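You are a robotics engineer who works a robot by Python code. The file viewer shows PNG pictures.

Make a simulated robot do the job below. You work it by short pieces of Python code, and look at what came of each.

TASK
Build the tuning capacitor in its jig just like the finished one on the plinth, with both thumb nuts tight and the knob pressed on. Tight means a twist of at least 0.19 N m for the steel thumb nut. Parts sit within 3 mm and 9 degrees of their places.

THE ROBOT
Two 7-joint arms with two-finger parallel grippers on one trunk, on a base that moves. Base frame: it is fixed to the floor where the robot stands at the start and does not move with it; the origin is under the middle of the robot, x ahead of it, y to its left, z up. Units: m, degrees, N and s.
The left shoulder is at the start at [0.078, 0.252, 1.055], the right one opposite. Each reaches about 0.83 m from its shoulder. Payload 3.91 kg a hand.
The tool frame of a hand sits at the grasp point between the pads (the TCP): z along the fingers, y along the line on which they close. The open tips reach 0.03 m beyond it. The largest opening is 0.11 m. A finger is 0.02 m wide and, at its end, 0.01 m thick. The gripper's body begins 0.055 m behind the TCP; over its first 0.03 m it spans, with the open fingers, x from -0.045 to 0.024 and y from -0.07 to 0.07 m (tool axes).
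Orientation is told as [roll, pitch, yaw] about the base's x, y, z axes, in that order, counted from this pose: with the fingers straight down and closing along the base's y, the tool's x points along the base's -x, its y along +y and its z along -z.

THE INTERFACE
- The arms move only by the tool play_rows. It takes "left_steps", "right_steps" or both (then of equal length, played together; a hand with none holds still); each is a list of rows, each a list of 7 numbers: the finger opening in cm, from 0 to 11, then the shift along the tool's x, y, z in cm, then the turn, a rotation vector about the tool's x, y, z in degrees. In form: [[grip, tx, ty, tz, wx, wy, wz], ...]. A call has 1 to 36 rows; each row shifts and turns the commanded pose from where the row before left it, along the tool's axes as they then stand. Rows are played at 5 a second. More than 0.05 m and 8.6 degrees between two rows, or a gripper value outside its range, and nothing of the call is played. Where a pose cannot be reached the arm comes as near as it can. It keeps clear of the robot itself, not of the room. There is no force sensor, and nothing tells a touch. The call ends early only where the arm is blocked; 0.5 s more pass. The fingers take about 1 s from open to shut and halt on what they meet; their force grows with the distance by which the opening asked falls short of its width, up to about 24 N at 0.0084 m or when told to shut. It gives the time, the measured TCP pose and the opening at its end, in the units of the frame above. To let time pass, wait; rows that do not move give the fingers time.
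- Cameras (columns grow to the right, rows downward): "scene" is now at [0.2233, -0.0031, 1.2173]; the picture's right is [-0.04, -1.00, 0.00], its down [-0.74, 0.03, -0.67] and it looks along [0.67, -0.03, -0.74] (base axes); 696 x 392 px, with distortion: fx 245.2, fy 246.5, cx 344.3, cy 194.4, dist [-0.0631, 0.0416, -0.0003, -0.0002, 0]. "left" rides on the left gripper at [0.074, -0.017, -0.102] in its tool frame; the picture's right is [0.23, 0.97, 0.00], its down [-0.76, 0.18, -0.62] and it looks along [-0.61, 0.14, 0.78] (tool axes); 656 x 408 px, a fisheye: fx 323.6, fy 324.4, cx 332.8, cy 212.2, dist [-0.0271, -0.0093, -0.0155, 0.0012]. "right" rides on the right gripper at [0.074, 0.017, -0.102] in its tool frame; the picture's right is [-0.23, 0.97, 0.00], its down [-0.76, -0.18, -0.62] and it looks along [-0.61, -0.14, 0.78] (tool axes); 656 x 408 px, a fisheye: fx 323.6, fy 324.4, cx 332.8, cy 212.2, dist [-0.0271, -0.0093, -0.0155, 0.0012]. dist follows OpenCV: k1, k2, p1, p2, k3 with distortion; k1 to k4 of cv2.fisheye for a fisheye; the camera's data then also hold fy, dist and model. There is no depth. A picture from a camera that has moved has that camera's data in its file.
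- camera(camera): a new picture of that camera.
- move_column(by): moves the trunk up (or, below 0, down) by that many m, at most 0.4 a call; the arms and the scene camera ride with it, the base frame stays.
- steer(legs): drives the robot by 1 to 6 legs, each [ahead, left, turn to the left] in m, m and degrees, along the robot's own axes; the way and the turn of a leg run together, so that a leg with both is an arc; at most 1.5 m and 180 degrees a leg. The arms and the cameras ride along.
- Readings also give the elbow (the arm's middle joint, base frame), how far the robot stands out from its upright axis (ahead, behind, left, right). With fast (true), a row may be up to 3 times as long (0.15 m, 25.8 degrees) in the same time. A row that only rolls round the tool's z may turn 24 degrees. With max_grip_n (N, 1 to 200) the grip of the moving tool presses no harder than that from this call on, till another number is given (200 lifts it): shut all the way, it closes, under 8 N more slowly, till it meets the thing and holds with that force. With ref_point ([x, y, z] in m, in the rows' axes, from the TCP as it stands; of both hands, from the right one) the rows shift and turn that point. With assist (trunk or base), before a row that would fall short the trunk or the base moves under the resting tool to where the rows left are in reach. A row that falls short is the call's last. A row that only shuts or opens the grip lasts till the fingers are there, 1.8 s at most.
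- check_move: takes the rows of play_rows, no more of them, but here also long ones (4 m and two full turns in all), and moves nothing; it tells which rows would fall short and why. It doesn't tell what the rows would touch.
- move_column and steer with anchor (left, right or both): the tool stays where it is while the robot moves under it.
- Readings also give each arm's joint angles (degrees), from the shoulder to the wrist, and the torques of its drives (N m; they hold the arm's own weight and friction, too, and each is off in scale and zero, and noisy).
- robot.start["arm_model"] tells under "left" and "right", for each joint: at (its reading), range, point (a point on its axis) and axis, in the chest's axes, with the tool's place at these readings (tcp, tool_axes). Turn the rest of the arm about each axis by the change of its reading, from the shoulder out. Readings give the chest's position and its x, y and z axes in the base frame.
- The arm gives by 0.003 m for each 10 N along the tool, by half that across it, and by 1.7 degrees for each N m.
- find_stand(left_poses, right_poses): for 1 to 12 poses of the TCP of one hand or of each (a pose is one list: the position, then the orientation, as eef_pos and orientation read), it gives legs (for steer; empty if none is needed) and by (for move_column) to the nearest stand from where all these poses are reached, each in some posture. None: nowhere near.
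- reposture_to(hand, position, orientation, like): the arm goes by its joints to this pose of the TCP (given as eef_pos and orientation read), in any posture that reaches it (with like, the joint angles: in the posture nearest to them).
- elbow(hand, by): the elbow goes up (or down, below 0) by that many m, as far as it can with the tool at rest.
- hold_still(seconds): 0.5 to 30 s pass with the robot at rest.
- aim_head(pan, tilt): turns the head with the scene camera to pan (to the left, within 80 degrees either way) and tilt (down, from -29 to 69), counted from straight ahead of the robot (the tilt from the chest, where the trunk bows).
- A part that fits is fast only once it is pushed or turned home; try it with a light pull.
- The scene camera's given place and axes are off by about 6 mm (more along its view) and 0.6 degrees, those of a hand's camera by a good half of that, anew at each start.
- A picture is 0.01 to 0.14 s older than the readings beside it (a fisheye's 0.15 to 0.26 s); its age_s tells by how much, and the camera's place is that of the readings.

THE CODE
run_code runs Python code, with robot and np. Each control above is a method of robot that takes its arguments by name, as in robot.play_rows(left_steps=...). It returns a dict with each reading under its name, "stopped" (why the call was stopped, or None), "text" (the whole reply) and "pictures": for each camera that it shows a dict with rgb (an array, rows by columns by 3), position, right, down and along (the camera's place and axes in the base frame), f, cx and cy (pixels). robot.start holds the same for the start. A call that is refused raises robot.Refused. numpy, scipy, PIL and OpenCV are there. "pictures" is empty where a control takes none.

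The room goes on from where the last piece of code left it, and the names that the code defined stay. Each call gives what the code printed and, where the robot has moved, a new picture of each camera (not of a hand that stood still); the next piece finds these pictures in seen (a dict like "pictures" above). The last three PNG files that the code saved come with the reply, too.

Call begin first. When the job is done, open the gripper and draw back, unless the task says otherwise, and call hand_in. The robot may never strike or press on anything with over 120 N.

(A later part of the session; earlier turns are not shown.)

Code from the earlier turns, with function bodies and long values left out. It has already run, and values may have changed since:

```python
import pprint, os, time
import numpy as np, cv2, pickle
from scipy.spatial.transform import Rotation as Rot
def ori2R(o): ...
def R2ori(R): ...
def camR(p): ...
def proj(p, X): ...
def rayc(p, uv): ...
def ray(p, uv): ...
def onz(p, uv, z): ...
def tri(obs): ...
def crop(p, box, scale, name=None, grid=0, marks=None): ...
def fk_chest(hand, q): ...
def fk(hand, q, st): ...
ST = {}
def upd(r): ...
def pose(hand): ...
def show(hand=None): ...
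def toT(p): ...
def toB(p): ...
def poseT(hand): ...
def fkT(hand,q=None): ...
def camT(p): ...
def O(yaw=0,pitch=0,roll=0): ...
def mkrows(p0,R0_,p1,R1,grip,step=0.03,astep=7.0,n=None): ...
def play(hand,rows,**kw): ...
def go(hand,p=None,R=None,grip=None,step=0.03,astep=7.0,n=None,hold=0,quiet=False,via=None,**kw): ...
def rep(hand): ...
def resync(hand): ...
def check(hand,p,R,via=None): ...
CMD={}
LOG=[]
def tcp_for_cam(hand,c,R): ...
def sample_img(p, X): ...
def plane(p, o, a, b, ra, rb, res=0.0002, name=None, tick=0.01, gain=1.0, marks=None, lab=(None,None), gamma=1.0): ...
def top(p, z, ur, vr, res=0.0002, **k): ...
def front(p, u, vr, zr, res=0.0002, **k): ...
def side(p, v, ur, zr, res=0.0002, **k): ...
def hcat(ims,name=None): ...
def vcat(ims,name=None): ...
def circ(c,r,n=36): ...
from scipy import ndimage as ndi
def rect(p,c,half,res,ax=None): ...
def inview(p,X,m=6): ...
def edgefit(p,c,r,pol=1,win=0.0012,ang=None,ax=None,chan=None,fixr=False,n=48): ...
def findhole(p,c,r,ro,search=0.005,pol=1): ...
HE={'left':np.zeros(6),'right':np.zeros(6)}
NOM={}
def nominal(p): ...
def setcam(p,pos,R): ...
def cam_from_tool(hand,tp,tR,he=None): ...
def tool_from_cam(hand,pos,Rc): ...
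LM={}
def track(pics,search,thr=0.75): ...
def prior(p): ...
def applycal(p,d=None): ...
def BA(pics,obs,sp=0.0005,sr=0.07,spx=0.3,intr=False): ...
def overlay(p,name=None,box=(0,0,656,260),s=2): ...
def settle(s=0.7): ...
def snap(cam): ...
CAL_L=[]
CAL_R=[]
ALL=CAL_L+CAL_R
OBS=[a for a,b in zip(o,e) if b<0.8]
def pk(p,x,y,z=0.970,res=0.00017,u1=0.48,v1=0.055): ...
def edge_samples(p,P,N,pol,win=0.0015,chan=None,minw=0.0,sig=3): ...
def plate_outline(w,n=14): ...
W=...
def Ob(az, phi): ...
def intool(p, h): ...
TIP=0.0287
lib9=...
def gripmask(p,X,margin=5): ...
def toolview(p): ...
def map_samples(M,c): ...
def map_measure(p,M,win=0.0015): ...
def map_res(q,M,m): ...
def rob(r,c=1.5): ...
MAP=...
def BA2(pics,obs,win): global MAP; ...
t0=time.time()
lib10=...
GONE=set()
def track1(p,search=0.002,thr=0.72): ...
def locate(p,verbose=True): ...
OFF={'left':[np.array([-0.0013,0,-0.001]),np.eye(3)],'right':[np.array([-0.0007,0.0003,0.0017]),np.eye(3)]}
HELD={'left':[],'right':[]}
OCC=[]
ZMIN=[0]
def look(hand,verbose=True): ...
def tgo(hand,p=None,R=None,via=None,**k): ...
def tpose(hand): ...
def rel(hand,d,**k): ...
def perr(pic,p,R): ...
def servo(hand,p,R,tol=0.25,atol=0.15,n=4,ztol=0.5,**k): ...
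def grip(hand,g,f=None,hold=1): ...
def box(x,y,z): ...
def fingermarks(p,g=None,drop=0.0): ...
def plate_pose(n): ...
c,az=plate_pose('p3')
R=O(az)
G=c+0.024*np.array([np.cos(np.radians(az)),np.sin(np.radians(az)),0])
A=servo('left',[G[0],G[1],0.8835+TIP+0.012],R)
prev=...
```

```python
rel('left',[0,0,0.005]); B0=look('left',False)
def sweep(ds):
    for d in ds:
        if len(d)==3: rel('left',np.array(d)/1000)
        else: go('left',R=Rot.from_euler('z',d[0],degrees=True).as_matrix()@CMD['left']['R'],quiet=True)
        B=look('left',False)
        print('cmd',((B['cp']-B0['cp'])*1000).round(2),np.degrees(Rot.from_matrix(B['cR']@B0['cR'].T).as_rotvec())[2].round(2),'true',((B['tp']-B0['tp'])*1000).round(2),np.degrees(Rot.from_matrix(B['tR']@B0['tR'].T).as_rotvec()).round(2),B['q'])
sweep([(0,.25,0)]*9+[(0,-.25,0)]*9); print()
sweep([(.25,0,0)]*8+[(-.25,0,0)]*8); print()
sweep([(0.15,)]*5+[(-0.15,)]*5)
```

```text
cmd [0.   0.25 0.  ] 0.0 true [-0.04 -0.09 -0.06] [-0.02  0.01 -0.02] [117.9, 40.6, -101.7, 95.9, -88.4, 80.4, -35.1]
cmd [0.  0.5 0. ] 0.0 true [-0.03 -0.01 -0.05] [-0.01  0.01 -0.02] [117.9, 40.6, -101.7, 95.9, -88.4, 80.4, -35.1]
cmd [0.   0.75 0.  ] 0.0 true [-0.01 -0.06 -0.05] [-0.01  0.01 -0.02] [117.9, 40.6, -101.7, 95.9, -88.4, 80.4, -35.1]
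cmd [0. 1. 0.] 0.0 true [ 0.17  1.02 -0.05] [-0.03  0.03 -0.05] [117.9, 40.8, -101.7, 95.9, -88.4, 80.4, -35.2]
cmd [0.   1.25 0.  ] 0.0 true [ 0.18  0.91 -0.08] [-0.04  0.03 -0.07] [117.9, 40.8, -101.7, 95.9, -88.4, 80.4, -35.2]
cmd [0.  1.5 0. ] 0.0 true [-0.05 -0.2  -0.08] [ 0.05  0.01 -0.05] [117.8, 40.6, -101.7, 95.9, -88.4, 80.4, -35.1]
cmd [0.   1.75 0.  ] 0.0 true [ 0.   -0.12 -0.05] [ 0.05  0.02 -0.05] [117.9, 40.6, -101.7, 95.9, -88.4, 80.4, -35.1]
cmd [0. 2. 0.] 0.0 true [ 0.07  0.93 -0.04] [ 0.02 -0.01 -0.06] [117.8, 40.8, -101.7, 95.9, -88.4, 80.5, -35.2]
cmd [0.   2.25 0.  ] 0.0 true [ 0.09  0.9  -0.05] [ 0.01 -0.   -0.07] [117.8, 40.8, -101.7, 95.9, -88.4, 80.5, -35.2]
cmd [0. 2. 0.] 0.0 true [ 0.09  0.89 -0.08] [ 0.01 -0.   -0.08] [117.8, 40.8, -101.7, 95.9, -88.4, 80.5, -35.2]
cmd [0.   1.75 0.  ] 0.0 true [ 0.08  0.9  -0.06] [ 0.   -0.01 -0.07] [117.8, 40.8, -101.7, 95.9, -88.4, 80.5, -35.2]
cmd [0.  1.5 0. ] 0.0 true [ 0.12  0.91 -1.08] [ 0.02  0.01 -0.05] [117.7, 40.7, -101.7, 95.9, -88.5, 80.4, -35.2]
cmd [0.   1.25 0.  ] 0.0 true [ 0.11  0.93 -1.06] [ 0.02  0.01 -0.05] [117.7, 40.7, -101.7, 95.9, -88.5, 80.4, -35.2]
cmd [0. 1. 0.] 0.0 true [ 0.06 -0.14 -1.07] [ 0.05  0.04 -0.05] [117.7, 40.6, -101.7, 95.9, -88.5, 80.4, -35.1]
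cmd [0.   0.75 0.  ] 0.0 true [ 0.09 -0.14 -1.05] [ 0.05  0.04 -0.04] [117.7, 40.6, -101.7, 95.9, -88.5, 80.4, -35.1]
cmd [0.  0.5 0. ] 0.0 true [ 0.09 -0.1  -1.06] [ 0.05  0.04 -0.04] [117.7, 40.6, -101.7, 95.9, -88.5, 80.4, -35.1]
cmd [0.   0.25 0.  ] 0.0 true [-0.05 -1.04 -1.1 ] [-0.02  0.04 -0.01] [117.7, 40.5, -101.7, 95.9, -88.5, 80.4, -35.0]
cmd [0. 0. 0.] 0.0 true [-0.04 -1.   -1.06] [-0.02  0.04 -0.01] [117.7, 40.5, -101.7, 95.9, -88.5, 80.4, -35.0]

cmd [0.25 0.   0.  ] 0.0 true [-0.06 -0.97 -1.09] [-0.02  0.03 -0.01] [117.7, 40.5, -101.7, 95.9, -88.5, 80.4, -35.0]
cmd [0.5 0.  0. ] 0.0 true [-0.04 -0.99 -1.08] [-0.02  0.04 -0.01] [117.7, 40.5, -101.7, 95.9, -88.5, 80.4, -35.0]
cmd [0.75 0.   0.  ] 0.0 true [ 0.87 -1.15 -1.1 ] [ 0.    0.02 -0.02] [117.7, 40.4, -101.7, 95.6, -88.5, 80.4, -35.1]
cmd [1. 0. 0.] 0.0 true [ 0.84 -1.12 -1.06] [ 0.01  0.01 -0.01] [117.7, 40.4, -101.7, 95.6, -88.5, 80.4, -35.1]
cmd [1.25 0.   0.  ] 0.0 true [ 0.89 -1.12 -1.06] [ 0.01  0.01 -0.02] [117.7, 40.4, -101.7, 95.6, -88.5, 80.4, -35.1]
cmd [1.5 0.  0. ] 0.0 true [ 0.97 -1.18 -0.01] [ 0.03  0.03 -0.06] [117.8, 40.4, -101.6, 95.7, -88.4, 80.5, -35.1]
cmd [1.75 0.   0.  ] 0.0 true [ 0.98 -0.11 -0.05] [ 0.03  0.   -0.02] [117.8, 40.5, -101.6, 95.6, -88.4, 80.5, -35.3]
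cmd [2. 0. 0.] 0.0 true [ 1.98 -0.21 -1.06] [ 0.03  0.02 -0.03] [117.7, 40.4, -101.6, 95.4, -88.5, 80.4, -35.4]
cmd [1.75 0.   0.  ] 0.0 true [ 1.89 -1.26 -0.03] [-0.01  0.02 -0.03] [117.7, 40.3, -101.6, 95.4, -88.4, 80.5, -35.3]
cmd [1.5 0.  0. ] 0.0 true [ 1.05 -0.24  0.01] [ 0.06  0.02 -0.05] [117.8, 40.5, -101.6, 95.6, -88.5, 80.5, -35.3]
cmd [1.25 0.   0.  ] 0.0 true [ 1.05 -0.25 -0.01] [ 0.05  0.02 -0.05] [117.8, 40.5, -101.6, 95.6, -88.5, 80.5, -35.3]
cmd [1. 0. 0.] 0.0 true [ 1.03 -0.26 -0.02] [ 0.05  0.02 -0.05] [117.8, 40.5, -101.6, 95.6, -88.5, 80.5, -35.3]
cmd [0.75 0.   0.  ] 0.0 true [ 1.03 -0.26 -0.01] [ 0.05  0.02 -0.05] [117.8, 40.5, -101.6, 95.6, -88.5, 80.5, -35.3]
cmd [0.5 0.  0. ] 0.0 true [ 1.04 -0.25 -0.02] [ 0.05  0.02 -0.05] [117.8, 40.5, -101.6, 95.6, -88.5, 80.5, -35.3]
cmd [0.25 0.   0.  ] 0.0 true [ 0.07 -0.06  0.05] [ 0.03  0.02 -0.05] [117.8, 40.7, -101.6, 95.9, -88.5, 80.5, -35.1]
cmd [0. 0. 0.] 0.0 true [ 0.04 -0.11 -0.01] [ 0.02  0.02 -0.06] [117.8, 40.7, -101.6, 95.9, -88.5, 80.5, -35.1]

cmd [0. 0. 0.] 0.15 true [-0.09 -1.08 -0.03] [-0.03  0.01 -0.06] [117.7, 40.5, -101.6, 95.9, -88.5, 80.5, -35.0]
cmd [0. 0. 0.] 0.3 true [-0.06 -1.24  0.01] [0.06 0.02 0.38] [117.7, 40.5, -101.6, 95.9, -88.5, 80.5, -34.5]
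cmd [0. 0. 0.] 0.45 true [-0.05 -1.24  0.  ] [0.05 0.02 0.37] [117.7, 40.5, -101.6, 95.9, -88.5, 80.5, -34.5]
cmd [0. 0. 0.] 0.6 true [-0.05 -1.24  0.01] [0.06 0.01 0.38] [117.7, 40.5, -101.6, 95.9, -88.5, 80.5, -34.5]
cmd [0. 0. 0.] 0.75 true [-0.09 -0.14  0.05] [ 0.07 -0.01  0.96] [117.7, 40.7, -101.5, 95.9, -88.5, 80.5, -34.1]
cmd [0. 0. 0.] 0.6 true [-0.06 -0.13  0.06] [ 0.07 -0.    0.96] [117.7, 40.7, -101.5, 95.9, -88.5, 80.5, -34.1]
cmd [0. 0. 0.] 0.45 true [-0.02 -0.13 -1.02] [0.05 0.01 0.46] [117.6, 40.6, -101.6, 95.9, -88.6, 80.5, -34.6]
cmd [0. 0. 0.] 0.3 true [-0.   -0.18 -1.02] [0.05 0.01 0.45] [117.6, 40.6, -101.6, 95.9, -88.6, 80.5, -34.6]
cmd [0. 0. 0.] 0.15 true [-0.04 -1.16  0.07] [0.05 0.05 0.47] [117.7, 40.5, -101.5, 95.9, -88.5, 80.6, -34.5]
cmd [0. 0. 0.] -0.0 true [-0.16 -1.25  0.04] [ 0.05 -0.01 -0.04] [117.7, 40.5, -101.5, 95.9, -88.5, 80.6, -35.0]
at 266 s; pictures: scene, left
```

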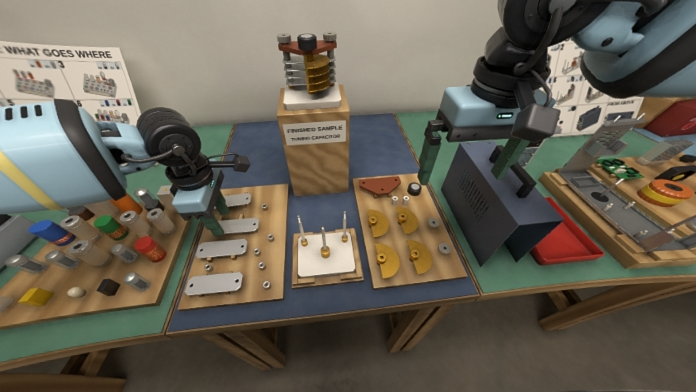

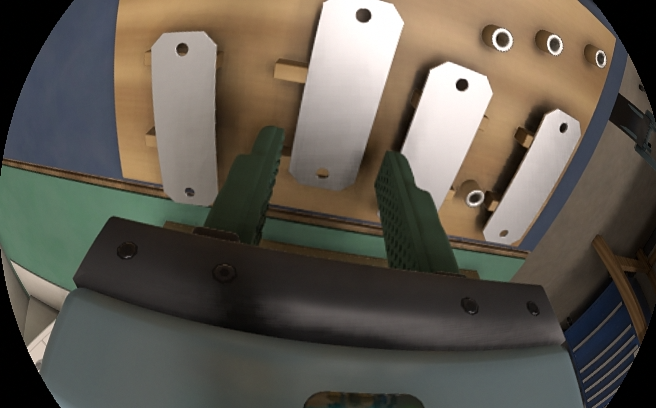

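```python
prev=look('left',False); REC=[]
for i in range(28):
    d=np.array([0,0,2 if i%2==0 else -2.])
    if i==14: d[:2]=0.5
    pre=(prev['mp']-prev['tp'])*1000
    rel('left',d/1000); mid=(poseT('left')[0])
    B=look('left',False); off=(B['tp']-B['cp'])*1000
    REC.append(np.r_[off,pre,(B['mp']-B['tp'])*1000,(mid-B['tp'])*1000])
    print(i,'off',off.round(2),'true',((B['tp']-B0['tp'])*1000).round(1),'read err before',pre.round(1),'after',((B['mp']-B['tp'])*1000).round(1),'mid',((mid-B['tp'])*1000).round(1),ST['robot x, y, heading'],ST['chest position']); prev=B
REC=np.array(REC); print(np.corrcoef(REC.T)[:3,3:].round(2))
```

```text
0 off [-1.32  0.35 -2.07] true [-1.1 -1.   1.5] read err before [-0.8 -0.1  0.7] after [-0.9  0.1 -0.6] mid [-1.1 -0.1 -0.7] [0.1874, 0.0686, -20.3] [0.2245, 0.0555, 1.1678]
1 off [-0.71  0.28 -1.51] true [-0.5 -1.1  0. ] read err before [-0.9  0.1 -0.6] after [-1.7 -1.1  0.5] mid [-1.5 -1.2  0.6] [0.1874, 0.0686, -20.3] [0.2245, 0.0555, 1.1678]
2 off [ 0.38  1.17 -1.48] true [ 0.6 -0.2  2.1] read err before [-1.7 -1.1  0.5] after [-1.2  0.3  0.1] mid [-1.2  0.2  0.2] [0.1874, 0.0686, -20.3] [0.2245, 0.0555, 1.1678]
3 off [ 0.31  0.24 -1.5 ] true [ 0.5 -1.1  0. ] read err before [-1.2  0.3  0.1] after [-1.5  0.1 -0. ] mid [-1.5  0.1 -0. ] [0.1874, 0.0686, -20.3] [0.2245, 0.0555, 1.1678]
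4 off [-0.24  0.29 -2.08] true [-0.  -1.1  1.5] read err before [-1.5  0.1 -0. ] after [-1.9  0.2 -0.3] mid [-2.   0.2 -0.4] [0.1874, 0.0686, -20.3] [0.2245, 0.0555, 1.1678]
5 off [-0.28  0.19 -2.09] true [-0.1 -1.2 -0.6] read err before [-1.9  0.2 -0.3] after [-0.8 -0.9  1.1] mid [-0.8 -0.8  1.1] [0.1874, 0.0686, -20.3] [0.2245, 0.0555, 1.1678]
6 off [-0.1   1.13 -2.02] true [ 0.1 -0.2  1.5] read err before [-0.8 -0.9  1.1] after [-0.9 -0.3  0.7] mid [-0.9 -0.3  0.7] [0.1874, 0.0686, -20.3] [0.2245, 0.0555, 1.1678]
7 off [-0.26  0.56 -1.5 ] true [-0.1 -0.8  0. ] read err before [-0.9 -0.3  0.7] after [-1.3 -0.3  0.1] mid [-1.3 -0.7  0.4] [0.1874, 0.0686, -20.3] [0.2245, 0.0555, 1.1678]
8 off [-0.17  0.67 -2.02] true [ 0.  -0.7  1.5] read err before [-1.3 -0.3  0.1] after [-0.8 -0.2  1.2] mid [-0.8 -0.3  0.9] [0.1874, 0.0686, -20.3] [0.2245, 0.0555, 1.1678]
9 off [-0.64  1.63 -2.59] true [-0.4  0.3 -1.1] read err before [-0.8 -0.2  1.2] after [-0.3  0.9  0.7] mid [-0.4  0.8  0.8] [0.1874, 0.0686, -20.3] [0.2245, 0.0555, 1.1678]
10 off [-0.62  1.52 -2.48] true [-0.4  0.2  1.1] read err before [-0.3  0.9  0.7] after [-1.2 -2.5  0.1] mid [-1.1 -2.6  0.2] [0.1874, 0.0686, -20.3] [0.2245, 0.0555, 1.1678]
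11 off [-0.83  0.6  -1.56] true [-0.6 -0.7 -0. ] read err before [-1.2 -2.5  0.1] after [-1.2  0.4  0.1] mid [-1.2  0.4  0.1] [0.1874, 0.0686, -20.3] [0.2245, 0.0555, 1.1678]
12 off [-0.67  0.52 -2.52] true [-0.5 -0.8  1. ] read err before [-1.2  0.4  0.1] after [-1.1  0.1 -0. ] mid [-1.1 -0.  -0. ] [0.1874, 0.0686, -20.3] [0.2245, 0.0555, 1.1678]
13 off [-0.7   0.56 -1.92] true [-0.5 -0.8 -0.4] read err before [-1.1  0.1 -0. ] after [-0.5 -1.2  1.1] mid [-0.5 -1.1  1.3] [0.1874, 0.0686, -20.3] [0.2245, 0.0555, 1.1678]
14 off [-0.75  0.51 -2.46] true [-0.6 -0.8  1.1] read err before [-0.5 -1.2  1.1] after [-1.9 -0.8 -0.3] mid [-1.9 -0.9 -0.5] [0.1874, 0.0686, -20.3] [0.2245, 0.0555, 1.1678]
15 off [-0.71  0.54 -1.5 ] true [-0.5 -0.8  0. ] read err before [-1.9 -0.8 -0.3] after [-0.6 -0.7 -1. ] mid [-0.7 -0.6 -0.9] [0.1874, 0.0686, -20.3] [0.2245, 0.0555, 1.1678]
16 off [-0.75  0.55 -2.03] true [-0.6 -0.8  1.5] read err before [-0.6 -0.7 -1. ] after [-0.5 -0.3 -0.5] mid [-0.6 -0.5 -0.8] [0.1874, 0.0686, -20.3] [0.2245, 0.0555, 1.1678]
17 off [-0.69  0.57 -2.07] true [-0.5 -0.8 -0.5] read err before [-0.5 -0.3 -0.5] after [-2.  -0.5 -0.1] mid [-2.  -0.5 -0.1] [0.1874, 0.0686, -20.3] [0.2245, 0.0555, 1.1678]
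18 off [-0.69  0.66 -2.02] true [-0.5 -0.7  1.5] read err before [-2.  -0.5 -0.1] after [-0.8  0.4 -1.2] mid [-0.8  0.3 -1.1] [0.1874, 0.0686, -20.3] [0.2245, 0.0555, 1.1678]
19 off [ 0.3   0.63 -2.06] true [ 0.5 -0.7 -0.5] read err before [-0.8  0.4 -1.2] after [-1.2  0.2 -0.2] mid [-2.2 -0.4 -0.7] [0.1874, 0.0686, -20.3] [0.2263, 0.0548, 1.1636]
20 off [ 0.28  0.53 -1.95] true [ 0.5 -0.8  1.6] read err before [-1.2  0.2 -0.2] after [-0.7 -1.5  0.5] mid [-0.8 -1.6  0.6] [0.1874, 0.0686, -20.3] [0.2264, 0.0547, 1.1636]
21 off [ 0.29  0.54 -2.03] true [ 0.5 -0.8 -0.5] read err before [-0.7 -1.5  0.5] after [-1.9 -0.7 -0.3] mid [-1.8 -0.5 -0.3] [0.1874, 0.0686, -20.3] [0.2263, 0.0547, 1.1636]
22 off [ 0.28  0.47 -1.92] true [ 0.5 -0.9  1.6] read err before [-1.9 -0.7 -0.3] after [-0.  -0.6 -0.3] mid [-0.1 -0.8 -0.2] [0.1874, 0.0686, -20.3] [0.2264, 0.0547, 1.1636]
23 off [-0.24  0.56 -1.41] true [-0.  -0.8  0.1] read err before [-0.  -0.6 -0.3] after [-1.3 -0.1  0.8] mid [-1.2  0.1  0.8] [0.1874, 0.0686, -20.3] [0.2263, 0.0547, 1.1636]
24 off [-0.39  0.46 -1.96] true [-0.2 -0.9  1.6] read err before [-1.3 -0.1  0.8] after [-0.9 -0.3  0. ] mid [-0.9 -0.4 -0.2] [0.1874, 0.0686, -20.3] [0.2264, 0.0547, 1.1636]
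25 off [-0.29  0.54 -2.  ] true [-0.1 -0.8 -0.5] read err before [-0.9 -0.3  0. ] after [-0.8 -0.6  0.4] mid [-0.7 -0.4  0.5] [0.1874, 0.0686, -20.3] [0.2263, 0.0547, 1.1636]
26 off [-0.38  0.49 -1.92] true [-0.2 -0.9  1.6] read err before [-0.8 -0.6  0.4] after [-1.2 -0.4 -0.1] mid [-1.2 -0.6 -0.1] [0.1874, 0.0686, -20.3] [0.2264, 0.0547, 1.1636]
27 off [-0.27  0.53 -2.01] true [-0.1 -0.8 -0.5] read err before [-1.2 -0.4 -0.1] after [-1.5 -0.   0.3] mid [-1.5  0.2  0.3] [0.1874, 0.0686, -20.3] [0.2263, 0.0547, 1.1636]
[[-0.19  0.04 -0.13 -0.04  0.02  0.18 -0.12 -0.    0.16]
 [ 0.25 -0.01  0.47  0.24 -0.01  0.14  0.23 -0.02  0.18]
 [-0.19 -0.31 -0.3  -0.09  0.11 -0.01 -0.03  0.12  0.06]]
at 300 s; pictures: scene
```

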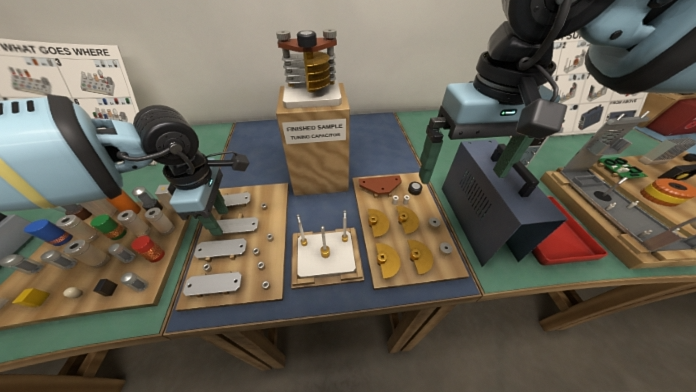

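```python
lib11 = r'''
BIAS={}
def prior(p):
    t,R=NOM[p['cam']]; b=BIAS.get(p['cam'],np.zeros(3))
    R2=p['R0']@R.T; Rm=Rot.from_matrix([p['mR'],R2]).mean().as_matrix()
    return (p['mp']+p['pos0']-Rm@t)/2-b, Rm
def look(hand,verbose=True,gain=0.7):
    p=snap(hand); p['held']=list(HELD[hand]); p['occ']=list(OCC); p['zmin']=ZMIN[0]; locate(p,verbose)
    o=OFF[hand]; o[0]=o[0]+gain*(p['tp']-p['cp']-o[0])
    o[1]=Rot.from_rotvec(0.35*Rot.from_matrix(p['tR']@p['cR'].T@o[1].T).as_rotvec()).as_matrix()@o[1]
    return p
def servo(hand,p,R,tol=0.5,atol=0.4,n=6,ztol=0.7,**k):
    p=np.array(p,float)
    for i in range(n):
        tgo(hand,p,R,**(k if i==0 else {})); pic=look(hand,False); e,a=perr(pic,p,R)
        ok=np.hypot(*e[:2])<tol and abs(e[2])<ztol and np.abs(a).max()<atol
        if ok: break
    print('  servo',i,'err',e.round(2),a.round(2),'sd',(pic['sd'][:3]*1000).round(2),'n',len(pic['m'][0]),'dev',(pic['d'][:3]*1000).round(1),'' if ok else 'NOT IN TOL')
    return pic
def totool(p,X): return (np.array(X)-p['tp'])@p['tR']
def toworld(p,X): return np.array(X)@p['tR'].T+p['tp']
'''
open('lib11.py','w').write(lib11); exec(lib11)
for h,Cs in (('left',CAL_L),('right',CAL_R)):
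    print(h,np.mean([p['mp']-p['tp'] for p in Cs],0).round(5),np.mean([p['pos0']-p['tR']@NOM[h][0]-p['tp'] for p in Cs],0).round(5))
A=servo('left',[G[0],G[1],0.8835+TIP+0.003],R)
GONE.add('p3R'); GONE.add('p3L')
A=servo('left',[G[0],G[1],0.8835+TIP-0.0045],R,tol=0.8)
print(grip('left',0.0,16))
B=look('left')
for n in ('p3R','p3L'):
    c2,rf,e=edgefit(B,LM[n]['X'],0.0033); print(n,(c2*1000).round(2),round(rf*1000,2),e,(totool(B,c2)*1000).round(2))
top(B,0.8835,(0.47,0.59),(0.13,0.27),0.0002,name='a.png',marks=fingermarks(B))
```

```text
left [-0.00036 -0.00044 -0.00026] [0.00061 0.00067 0.00026]
right [ 0.00001 -0.00024  0.00027] [-0.00026  0.00001 -0.00026]
  servo 1 err [ 0.04 -0.18  0.4 ] [0.11 0.   0.24] sd [0.06 0.06 0.06] n 22 dev [ 0.6 -0.  -0.5] 
  servo 1 err [-0.1   0.09 -0.39] [-0.34  0.08 -0.29] sd [0.07 0.06 0.06] n 22 dev [ 0.2 -0.1 -0.4] 
0.0356
  loc: edges 22 holes 6 med 0.63 dev [ 0.29 -0.17 -0.48] sd [0.07 0.06 0.06] true [528.53 218.03 907.31] [ 0.09  0.34 90.09]
p3R [528.76 151.83 883.42] 3.4 5.7624319718832175e-05 [66.05 -0.17 24.28]
p3L [527.62 235.44 883.73] 3.14 0.00029069786857687804 [-17.55   0.85  23.47]
at 307 s; pictures: scene, left, a.png
```

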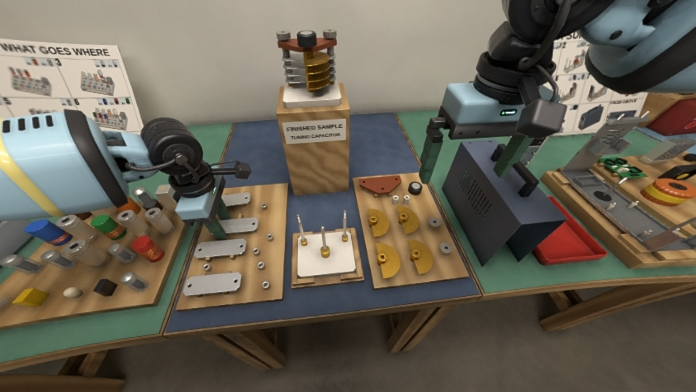

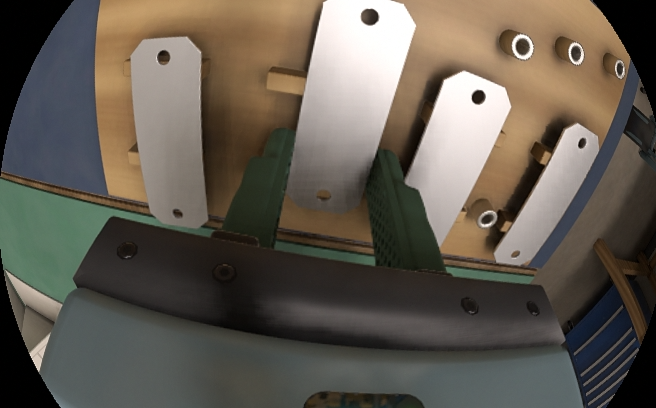

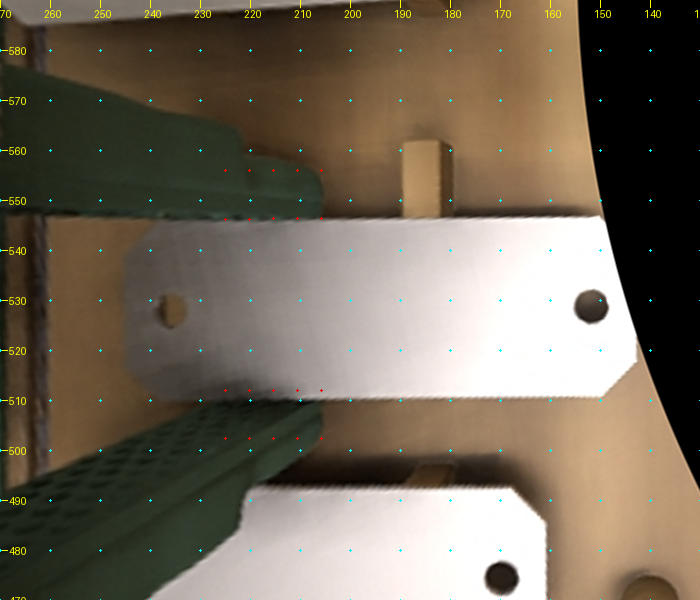

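```python
lib12 = r'''
def fit_plate(p,h,ax,nz,verbose=True):
    """h: near hole (tool frame, top face), ax: unit vector to the far hole, nz: normal. returns refined h, ax"""
    q=toolview(p); ax=ax-nz*(ax@nz); ax/=np.linalg.norm(ax); b=np.cross(nz,ax)
    for it in range(2):
        h,rf,e=edgefit(q,h,0.0034,pol=0,win=0.0008,ax=(ax,b))
        s=np.linspace(0.004,0.05,24); cs=[]
        for sg in (-1,1):
            P=h+s[:,None]*ax+sg*0.018*b; ee,w=edge_samples(q,P,np.tile(sg*b,(len(s),1)),0,win=0.001)
            A=np.stack([np.ones_like(s),s],1); ww=np.clip(w/np.median(w),0,1)
            for j in range(6):
                c=np.linalg.lstsq(A*ww[:,None],ee*ww,rcond=None)[0]; ww=np.clip(w/np.median(w),0,1)/np.sqrt(1+((ee-A@c)/0.0001)**2)
            cs.append(c)
        slope=(cs[1][1]-cs[0][1])/2; off=(cs[1][0]-cs[0][0])/2
        ax=ax+slope*b; ax/=np.linalg.norm(ax); b=np.cross(nz,ax)
    w0=0.036+cs[0][0]+cs[1][0]; w1=w0+0.05*(cs[0][1]+cs[1][1])
    if verbose: print('  plate: hole',(h*1000).round(2),'r',round(rf*1000,2),'res',round(e*1000,2),'edge off',round(off*1000,2),'width',round(w0*1000,2),round(w1*1000,2),'far',((h+0.084*ax)*1000).round(2))
    return h,ax
def rods():
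    return np.array([*MAP[18:20],0.9765]),np.array([*MAP[21:23],0.9765]),np.array([*MAP[24:26],0.976])
def plate_target(h,ax,nz,z):
    """tool pose that puts the plate level over the posts, its top face at height z"""
    PL,PR,_=rods(); d=(PL-PR)/np.linalg.norm(PL-PR); up=np.array([0,0,1.])
    R=np.array([d,np.cross(up,d),up]).T@np.array([ax,np.cross(nz,ax),nz])
    c=(PL+PR)/2; c[2]=z
    return c-R@(h+0.042*ax),R
def plate_err(p,h,ax):
    PL,PR,_=rods(); return ((toworld(p,h)-PR)*1000).round(2),((toworld(p,h+0.084*ax)-PL)*1000).round(2)
def plate_box(h,ax,nz):
    b=np.cross(nz,ax); return np.array([h+s*ax+t*b-k*nz for s in(-0.011,0.095) for t in(-0.019,0.019) for k in (0,0.002)])
'''
open('lib12.py','w').write(lib12); exec(lib12)
nz=B['tR'].T@np.array([0,0,1.]); h=totool(B,[0.52876,0.15183,0.8834]); ax=np.array([-1.,0,0])
h,ax=fit_plate(B,h,ax,nz); HELD['left']=[plate_box(h,ax,nz)]
rel('left',[0,0,0.012],step=0.006); A=look('left'); h,ax=fit_plate(A,h,ax,nz)
p,R=plate_target(h,ax,nz,0.9765+0.002+0.006); print(p,R2ori(R))
p0=tpose('left')[0]
tgo('left',p+[0,0,0.015],R,via=[([p0[0],p0[1],p[2]+0.015],None)])
A=servo('left',p,R); h,ax=fit_plate(A,h,ax,nz); print(plate_err(A,h,ax))
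crop(A,(130,0,560,260),3,'a.png',marks=np.vstack([proj(A,np.array(rods())),A['m'][1]]))
```

```text
plate: hole [66.06 -0.17 24.3 ] r 3.4 res 0.05 edge off -0.02 width 35.96 35.85 far [-17.94   0.57  23.81]
  loc: edges 39 holes 7 med 0.35 dev [ 0.02 -0.55 -0.18] sd [0.07 0.06 0.05] true [528.73 217.81 919.49] [ 0.14  0.32 90.07]
  plate: hole [66.06 -0.13 24.3 ] r 3.42 res 0.03 edge off -0.07 width 35.92 35.91 far [-17.93   0.59  23.81]
[0.46779437 0.02192341 1.0084116 ] [ 0.08868804  0.34041004 89.78149976]
  servo 3 err [-0.08 -0.17 -0.37] [ 0.05  0.02 -0.23] sd [0.11 0.11 0.16] n 42 dev [-0.7 -0.1  0.9] 
  plate: hole [65.29 -0.19 24.3 ] r 3.07 res 0.24 edge off -0.15 width 35.44 36.17 far [-18.7    1.01  23.8 ]
(array([-0.29,  0.59,  7.58]), array([-0.44,  0.66,  7.65]))
at 316 s; pictures: scene, left, a.png
```

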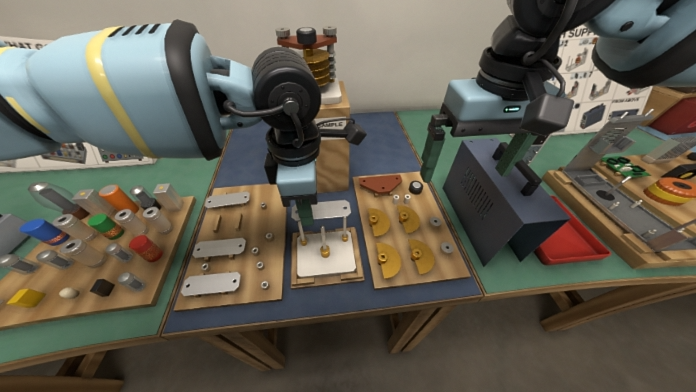

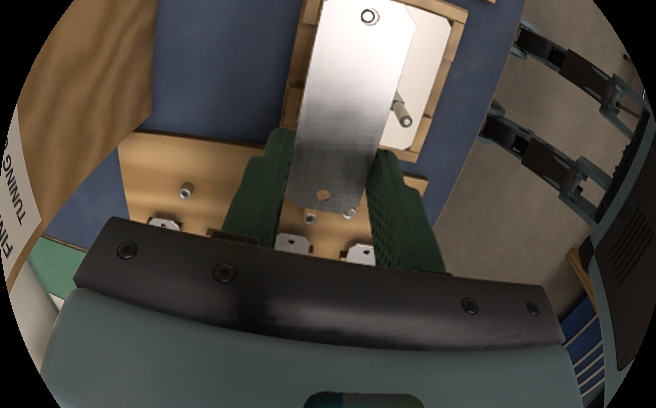

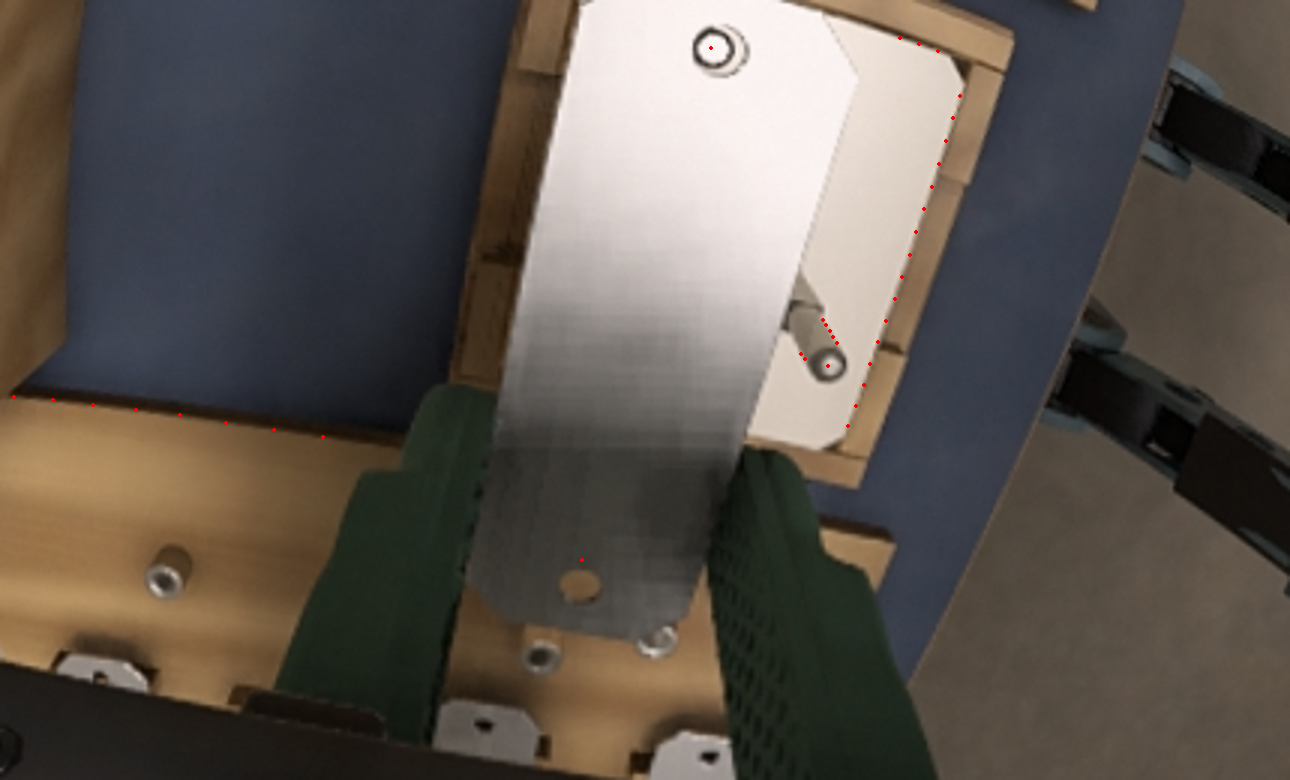

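```python
h=np.array([66.06,-0.13,24.3])/1000; ax=np.array([-17.93,0.59,23.81])/1000-h; ax/=np.linalg.norm(ax)
p,R=plate_target(h,ax,nz,0.9765+0.002+0.0018)
A=servo('left',p,R,tol=0.35,atol=0.3,n=10); print(plate_err(A,h,ax))
rel('left',[0,0,-0.006],step=0.002); B=look('left'); print(plate_err(B,h,ax))
def pv(p): return plane(toolview(p),h,-ax,np.cross(nz,-ax),(-0.098,0.012),(-0.025,0.025),0.0001,tick=0,marks=np.vstack([circ(h,0.0034,12),circ(h+0.084*ax,0.0034,12)]))
vcat([pv(A),pv(B)],'a.png'); rep('left')
```

```text
servo 2 err [ 0.19  0.19 -0.04] [-0.01  0.08  0.28] sd [0.11 0.1  0.15] n 44 dev [-0.5  0.6 -0.3] 
(array([0.47, 0.15, 3.77]), array([0.07, 0.22, 3.76]))
  loc: edges 44 holes 2 med 0.31 dev [-0.29 -0.59 -0.71] sd [0.1  0.1  0.15] true [468.33  21.9  998.41] [ 0.22  0.41 89.93]
(array([ 0.65, -0.08, -1.91]), array([ 0.43, -0.01, -2.02]))
L cmd [ 468.9   22.4 1000.4] meas-cmd [-0.4 -0.2 -1.5] rot [0.05 0.38 0.13] g 35.5 q [127.0, 16.3, -97.4, 96.6, -79.2, 84.3, -11.0] tau [18.86, 1.74, 7.24, -2.31, -0.57, -0.16, 0.05] chest [0.0409 0.0005 1.1586]
at 321 s; pictures: scene, left, a.png
```

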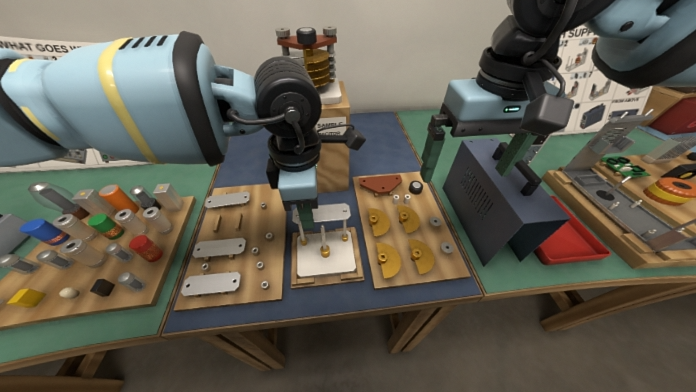

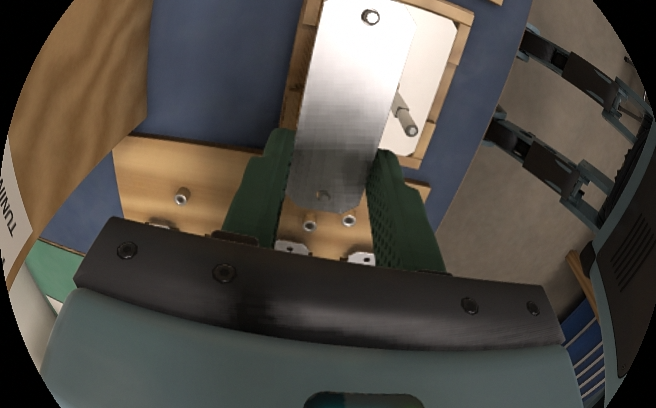

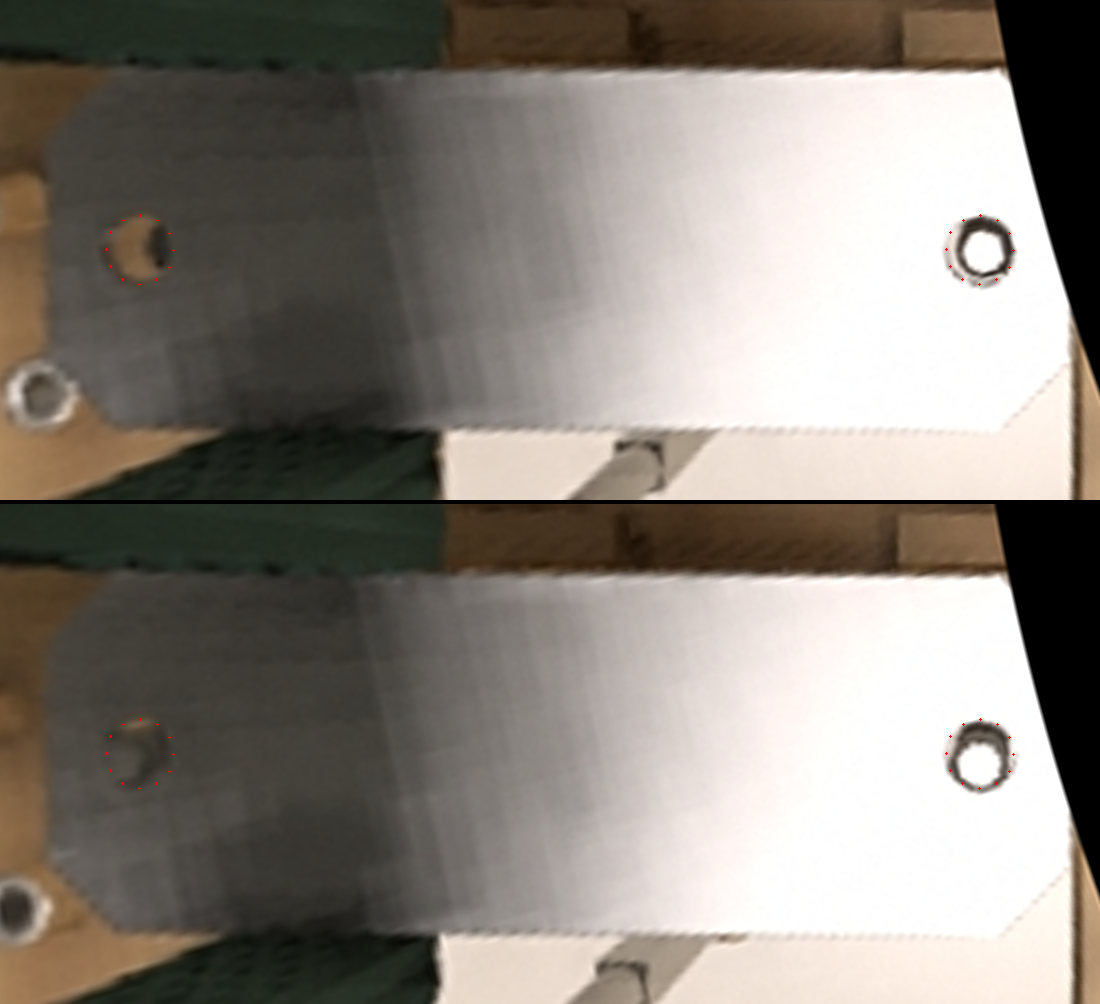

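```python
ims=[]
for z in (0.96,0.94,0.92,0.9005):
    p,R=plate_target(h,ax,nz,z); tgo('left',p,None,step=0.005); B=look('left'); print(plate_err(B,h,ax)); ims.append(pv(B).resize((660,300)))
    if np.abs(np.array(plate_err(B,h,ax))[:,2]-(z-0.9765)*1000).max()>1.8: break
vcat([hcat(ims[:2]),hcat(ims[2:])],'a.png'); rep('left')
```

```text
loc: edges 42 holes 1 med 0.4 dev [-0.65  0.1  -0.76] sd [0.09 0.09 0.14] true [468.17  22.57 986.13] [ 0.04  0.34 90.07]
(array([  0.73,   0.62, -14.28]), array([  0.3 ,   0.68, -14.29]))
Traceback (most recent call last):
  File "code38", line 6, in <module>
    vcat([hcat(ims[:2]),hcat(ims[2:])],'a.png'); rep('left')
                        ~~~~^^^^^^^^^
ValueError: max() iterable argument is empty
at 323 s; pictures: scene, left
```

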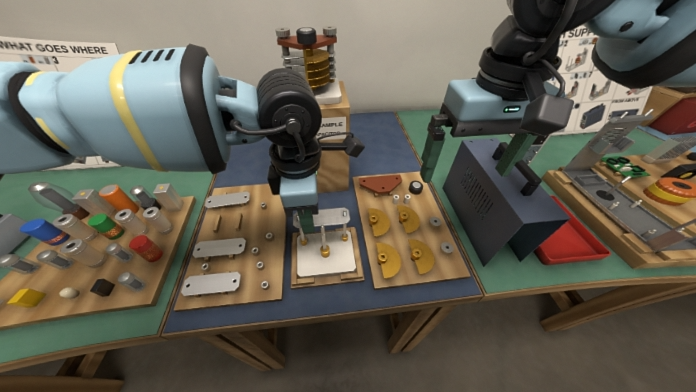

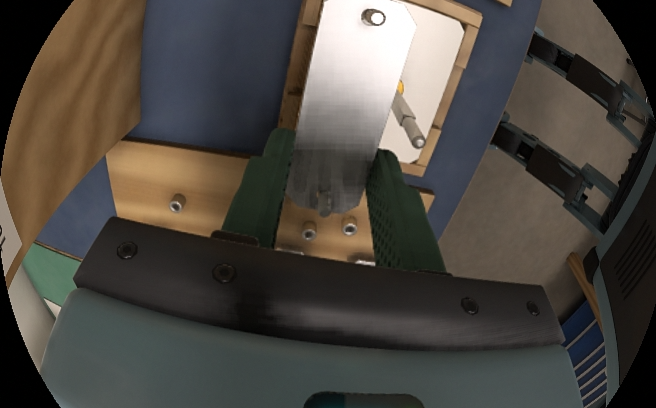

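```python
rep('left'); print((B['tp']-B['cp'])*1000, OFF['left'][0]*1000)
pv(B).save('a.png')
for l in LOG[-6:]: print(((l['mp']-l['cp'])*1000).round(1),l['tau'],l['chest'])
```

```text
L cmd [468.4  22.3 986. ] meas-cmd [-0.3 -0.1  0.5] rot [0.14 0.08 0.33] g 35.5 q [125.9, 16.4, -98.2, 97.1, -80.6, 83.4, -10.5] tau [16.67, 1.28, 5.92, -1.34, -0.2, -0.15, 0.0] chest [0.0409 0.0005 1.1586]
[-0.28195929  0.22255847  0.15905309] [-0.39329684  0.02605199 -0.50515681]
[-2.8 -0.3 -4.7] [18.08, 0.85, 7.75, -1.69, -0.05, -0.02, -0.04] [0.2257, 0.055, 1.1586]
[ 0.3 -1.6 -2.2] [18.42, 1.11, 7.39, -1.39, -0.18, -0.18, 0.03] [0.2259, 0.0549, 1.1586]
[-0.9 -0.7 -2.7] [18.95, 1.5, 7.34, -1.35, -0.18, -0.19, 0.02] [0.2258, 0.0549, 1.1586]
[-0.7 -1.  -2.6] [18.49, 0.9, 7.59, -1.68, -0.14, -0.08, 0.0] [0.2258, 0.055, 1.1586]
[-0.7 -0.2 -1.5] [18.5, 1.22, 7.2, -2.2, -0.58, -0.21, 0.1] [0.2255, 0.0551, 1.1586]
[-0.3 -0.1  0.5] [16.19, 0.62, 5.69, -1.69, -0.33, -0.07, -0.01] [0.2255, 0.0551, 1.1587]
at 323 s; pictures: a.png
```

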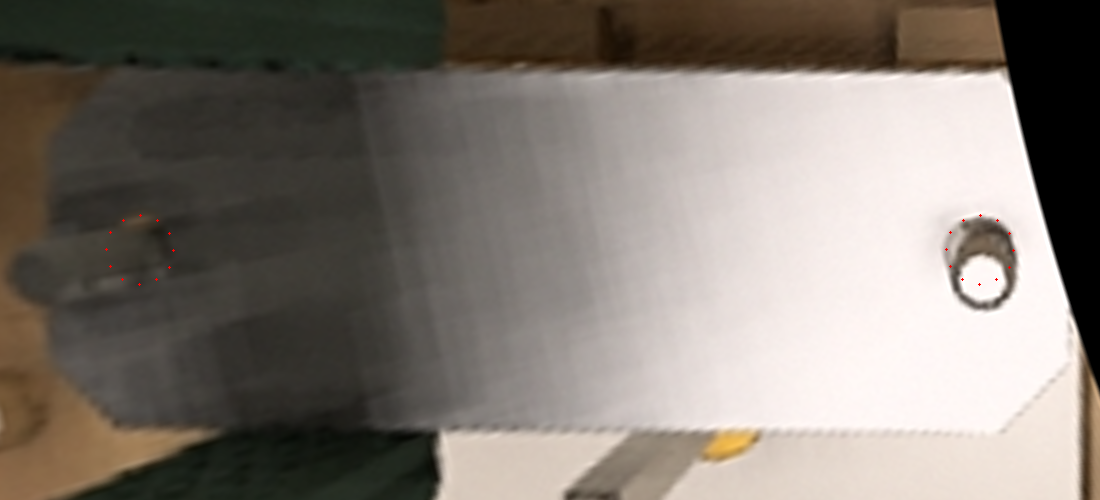

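```python
def descend(hand,errf,dz,zoff,stepz=0.012,maxlag=3.5,gain=0.8,pic=None,keep=None):
    """lower by dz, steering out the sideways error errf(pic) (mm); zoff: true-cmd z in free air"""
    n=int(np.ceil(dz/stepz-1e-9)); out=[]
    for i in range(n):
        e=np.clip(errf(pic)[:2],-1,1)*gain/1000
        rel(hand,[-e[0],-e[1],-dz/n],step=0.004); pic=look(hand,False); out.append(pic)
        lag=(pic['tp'][2]-pic['cp'][2]-zoff)*1000
        print('  z',round(pic['tp'][2]*1000,1),'err',errf(pic)[:2].round(2),'lag',round(lag,1),'cmd',(pic['cp'][:2]*1000).round(1),'tau',pic['tau'])
        if lag>maxlag: print('  STOP: lag'); break
    OFF[hand][0][2]=zoff
    return out
ef=lambda p:np.mean(plate_err(p,h,ax),0)
p,R=plate_target(h,ax,nz,0.9005)
out=descend('left',ef,CMD['left']['p'][2]-0.002-p[2],-0.002,pic=B)
vcat([pv(x).resize((660,300)) for x in (out[0],out[-1])],'a.png')
```

```text
z 972.2 err [-0.16  0.34] lag 0.1 cmd [468.   21.8] tau [18.61, 0.81, 7.66, -1.13, -0.05, -0.06, -0.02]
  z 960.1 err [-0.25 -0.52] lag -0.1 cmd [468.2  21.6] tau [18.75, 0.77, 7.6, -1.15, -0.06, -0.08, -0.03]
  z 948.7 err [-0.34  0.44] lag 0.4 cmd [468.4  22. ] tau [18.19, 0.46, 7.21, -0.53, 0.14, 0.13, -0.08]
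  z 935.8 err [-0.4  -0.56] lag -0.6 cmd [468.6  21.6] tau [18.42, 1.11, 7.48, -0.99, -0.06, -0.03, -0.02]
  z 923.7 err [0.29 0.44] lag -0.8 cmd [469.   22.1] tau [19.11, 0.98, 7.61, -1.46, -0.59, -0.3, -0.04]
at 331 s; pictures: scene, left, a.png
```

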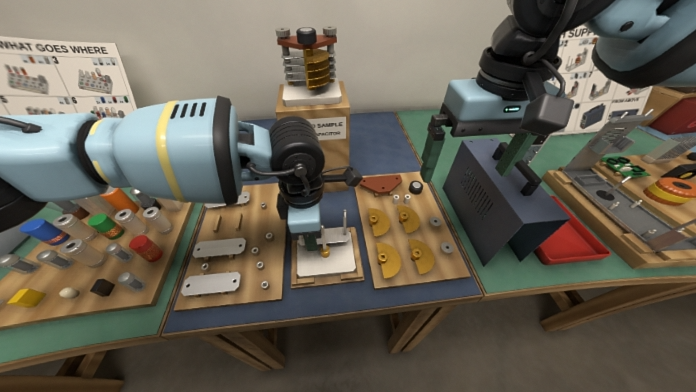

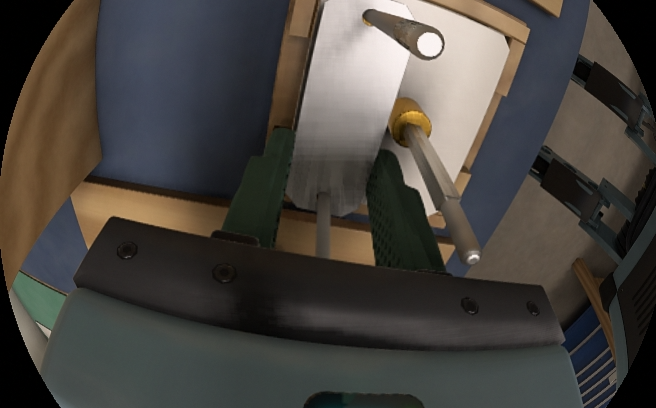

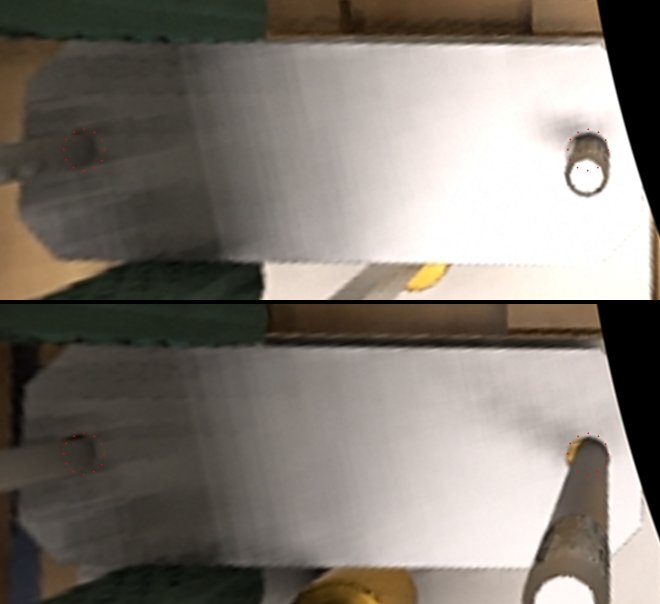

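```python
print(grip('left',0.044,hold=2)); HELD['left']=[]
def jig_occ(z):  # what hides the base plate's outline
    return [box((0.448,0.487),(-0.055,0.050),(0.892,z))]
OCC[:]=jig_occ(0.894)
A=look('left')
rel('left',[0,0,0.10],step=0.02)
tgo('left',[0.44,0.03,1.03],O(0)); B=look('left')
front(B,0.4675,(-0.065,0.06),(0.865,0.985),0.00016,name='a.png')
top(A,0.894,(0.42,0.50),(-0.06,0.06),0.00014,name='b.png')
```

```text
0.0441
  loc: edges 48 holes 0 med 0.57 dev [-0.19 -0.56 -0.94] sd [0.06 0.05 0.11] true [468.07  22.4  923.61] [ 0.04  0.35 89.78]
  loc: edges 88 holes 14 med 0.57 dev [ 0.21 -0.33 -0.15] sd [0.09 0.07 0.07] true [ 440.61   29.59 1029.94] [ 0.   -0.06 -0.02]
at 337 s; pictures: scene, left, a.png, b.png
```

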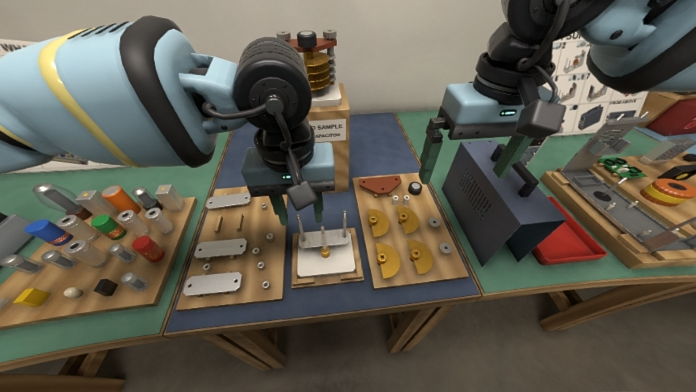

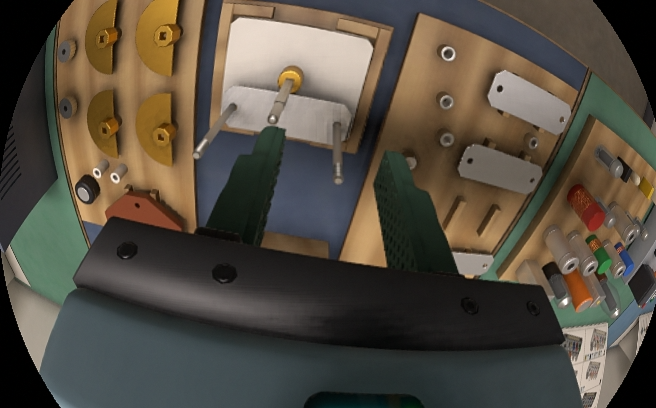

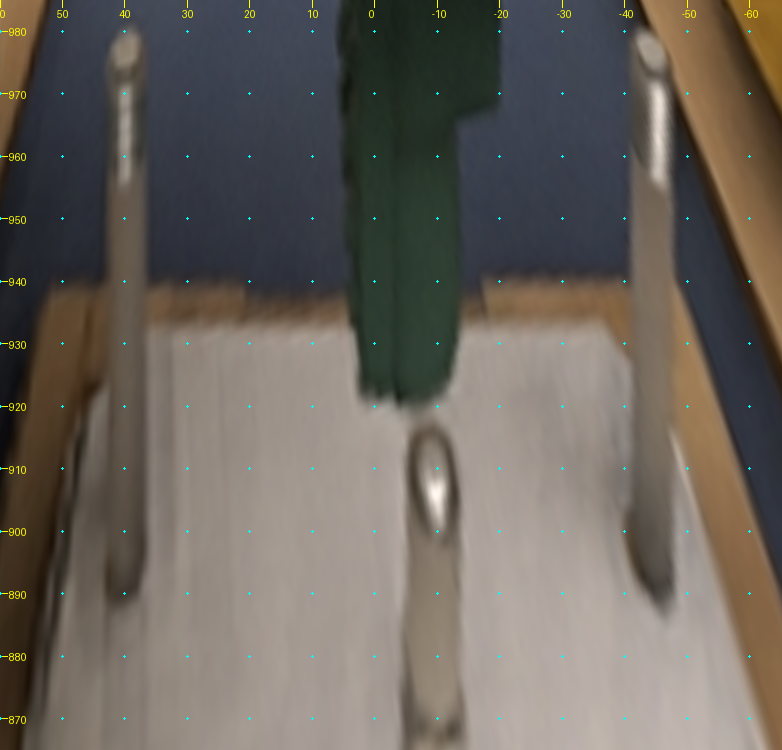

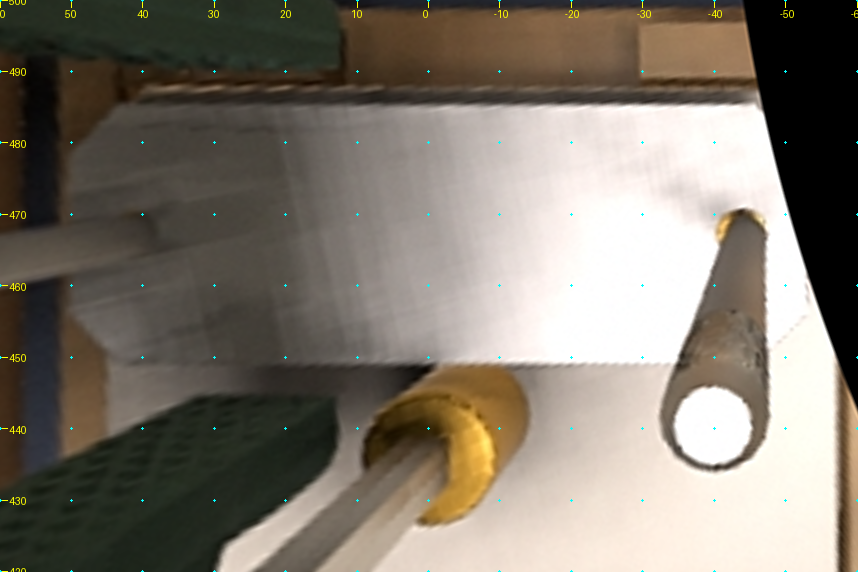

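```python
tgo('left',[0.42,0.22,1.08],O(0))
R=Ob(10,45); p=tcp_for_cam('right',[0.30,-0.19,1.0],R); print(p,check('right',p,R))
tgo('right',p,R,grip=0.11); A=look('right'); rep('right')
front(A,0.414,(-0.27,-0.08),(0.855,0.96),0.00016,name='a.png',tick=0.005,gamma=0.8)
```

```text
[ 0.42551213 -0.18513108  0.98020101] right hand would fall short: row 4 (row 4: joint 4 at its end (1 is at the shoulder); short by 0.019 m and 7.0 degrees; the last pose is in reach with the trunk moved by 0.05 m; with assist the robot looks for a place from which the rows are in reach)
R cmd [ 426.2 -185.4  978.5] meas-cmd [ 2.4 -3.3 17.4] rot [-0.48  6.81 -1.27] g 109.6 q [126.0, 56.3, -103.7, 143.9, -128.6, 76.3, -94.2] tau [8.84, -0.99, 8.97, -1.3, -0.54, 0.09, 0.05] chest [0.0413 0.0012 1.1617]
NOT OK: None ['right hand out of reach, approached as far as the arm can: row 7 (row 7: joint 4 at its end (1 is at the shoulder); short by 0.018 m and 7.0 degrees)', "right joints allow a turn about the tool's z of: [300.0, -100.0]"]
Traceback (most recent call last):
  File "code42", line 4, in <module>
    tgo('right',p,R,grip=0.11); A=look('right'); rep('right')
    ~~~^^^^^^^^^^^^^^^^^^^^^^^
RuntimeError: move fell short
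at 341 s; pictures: scene, right, left
```

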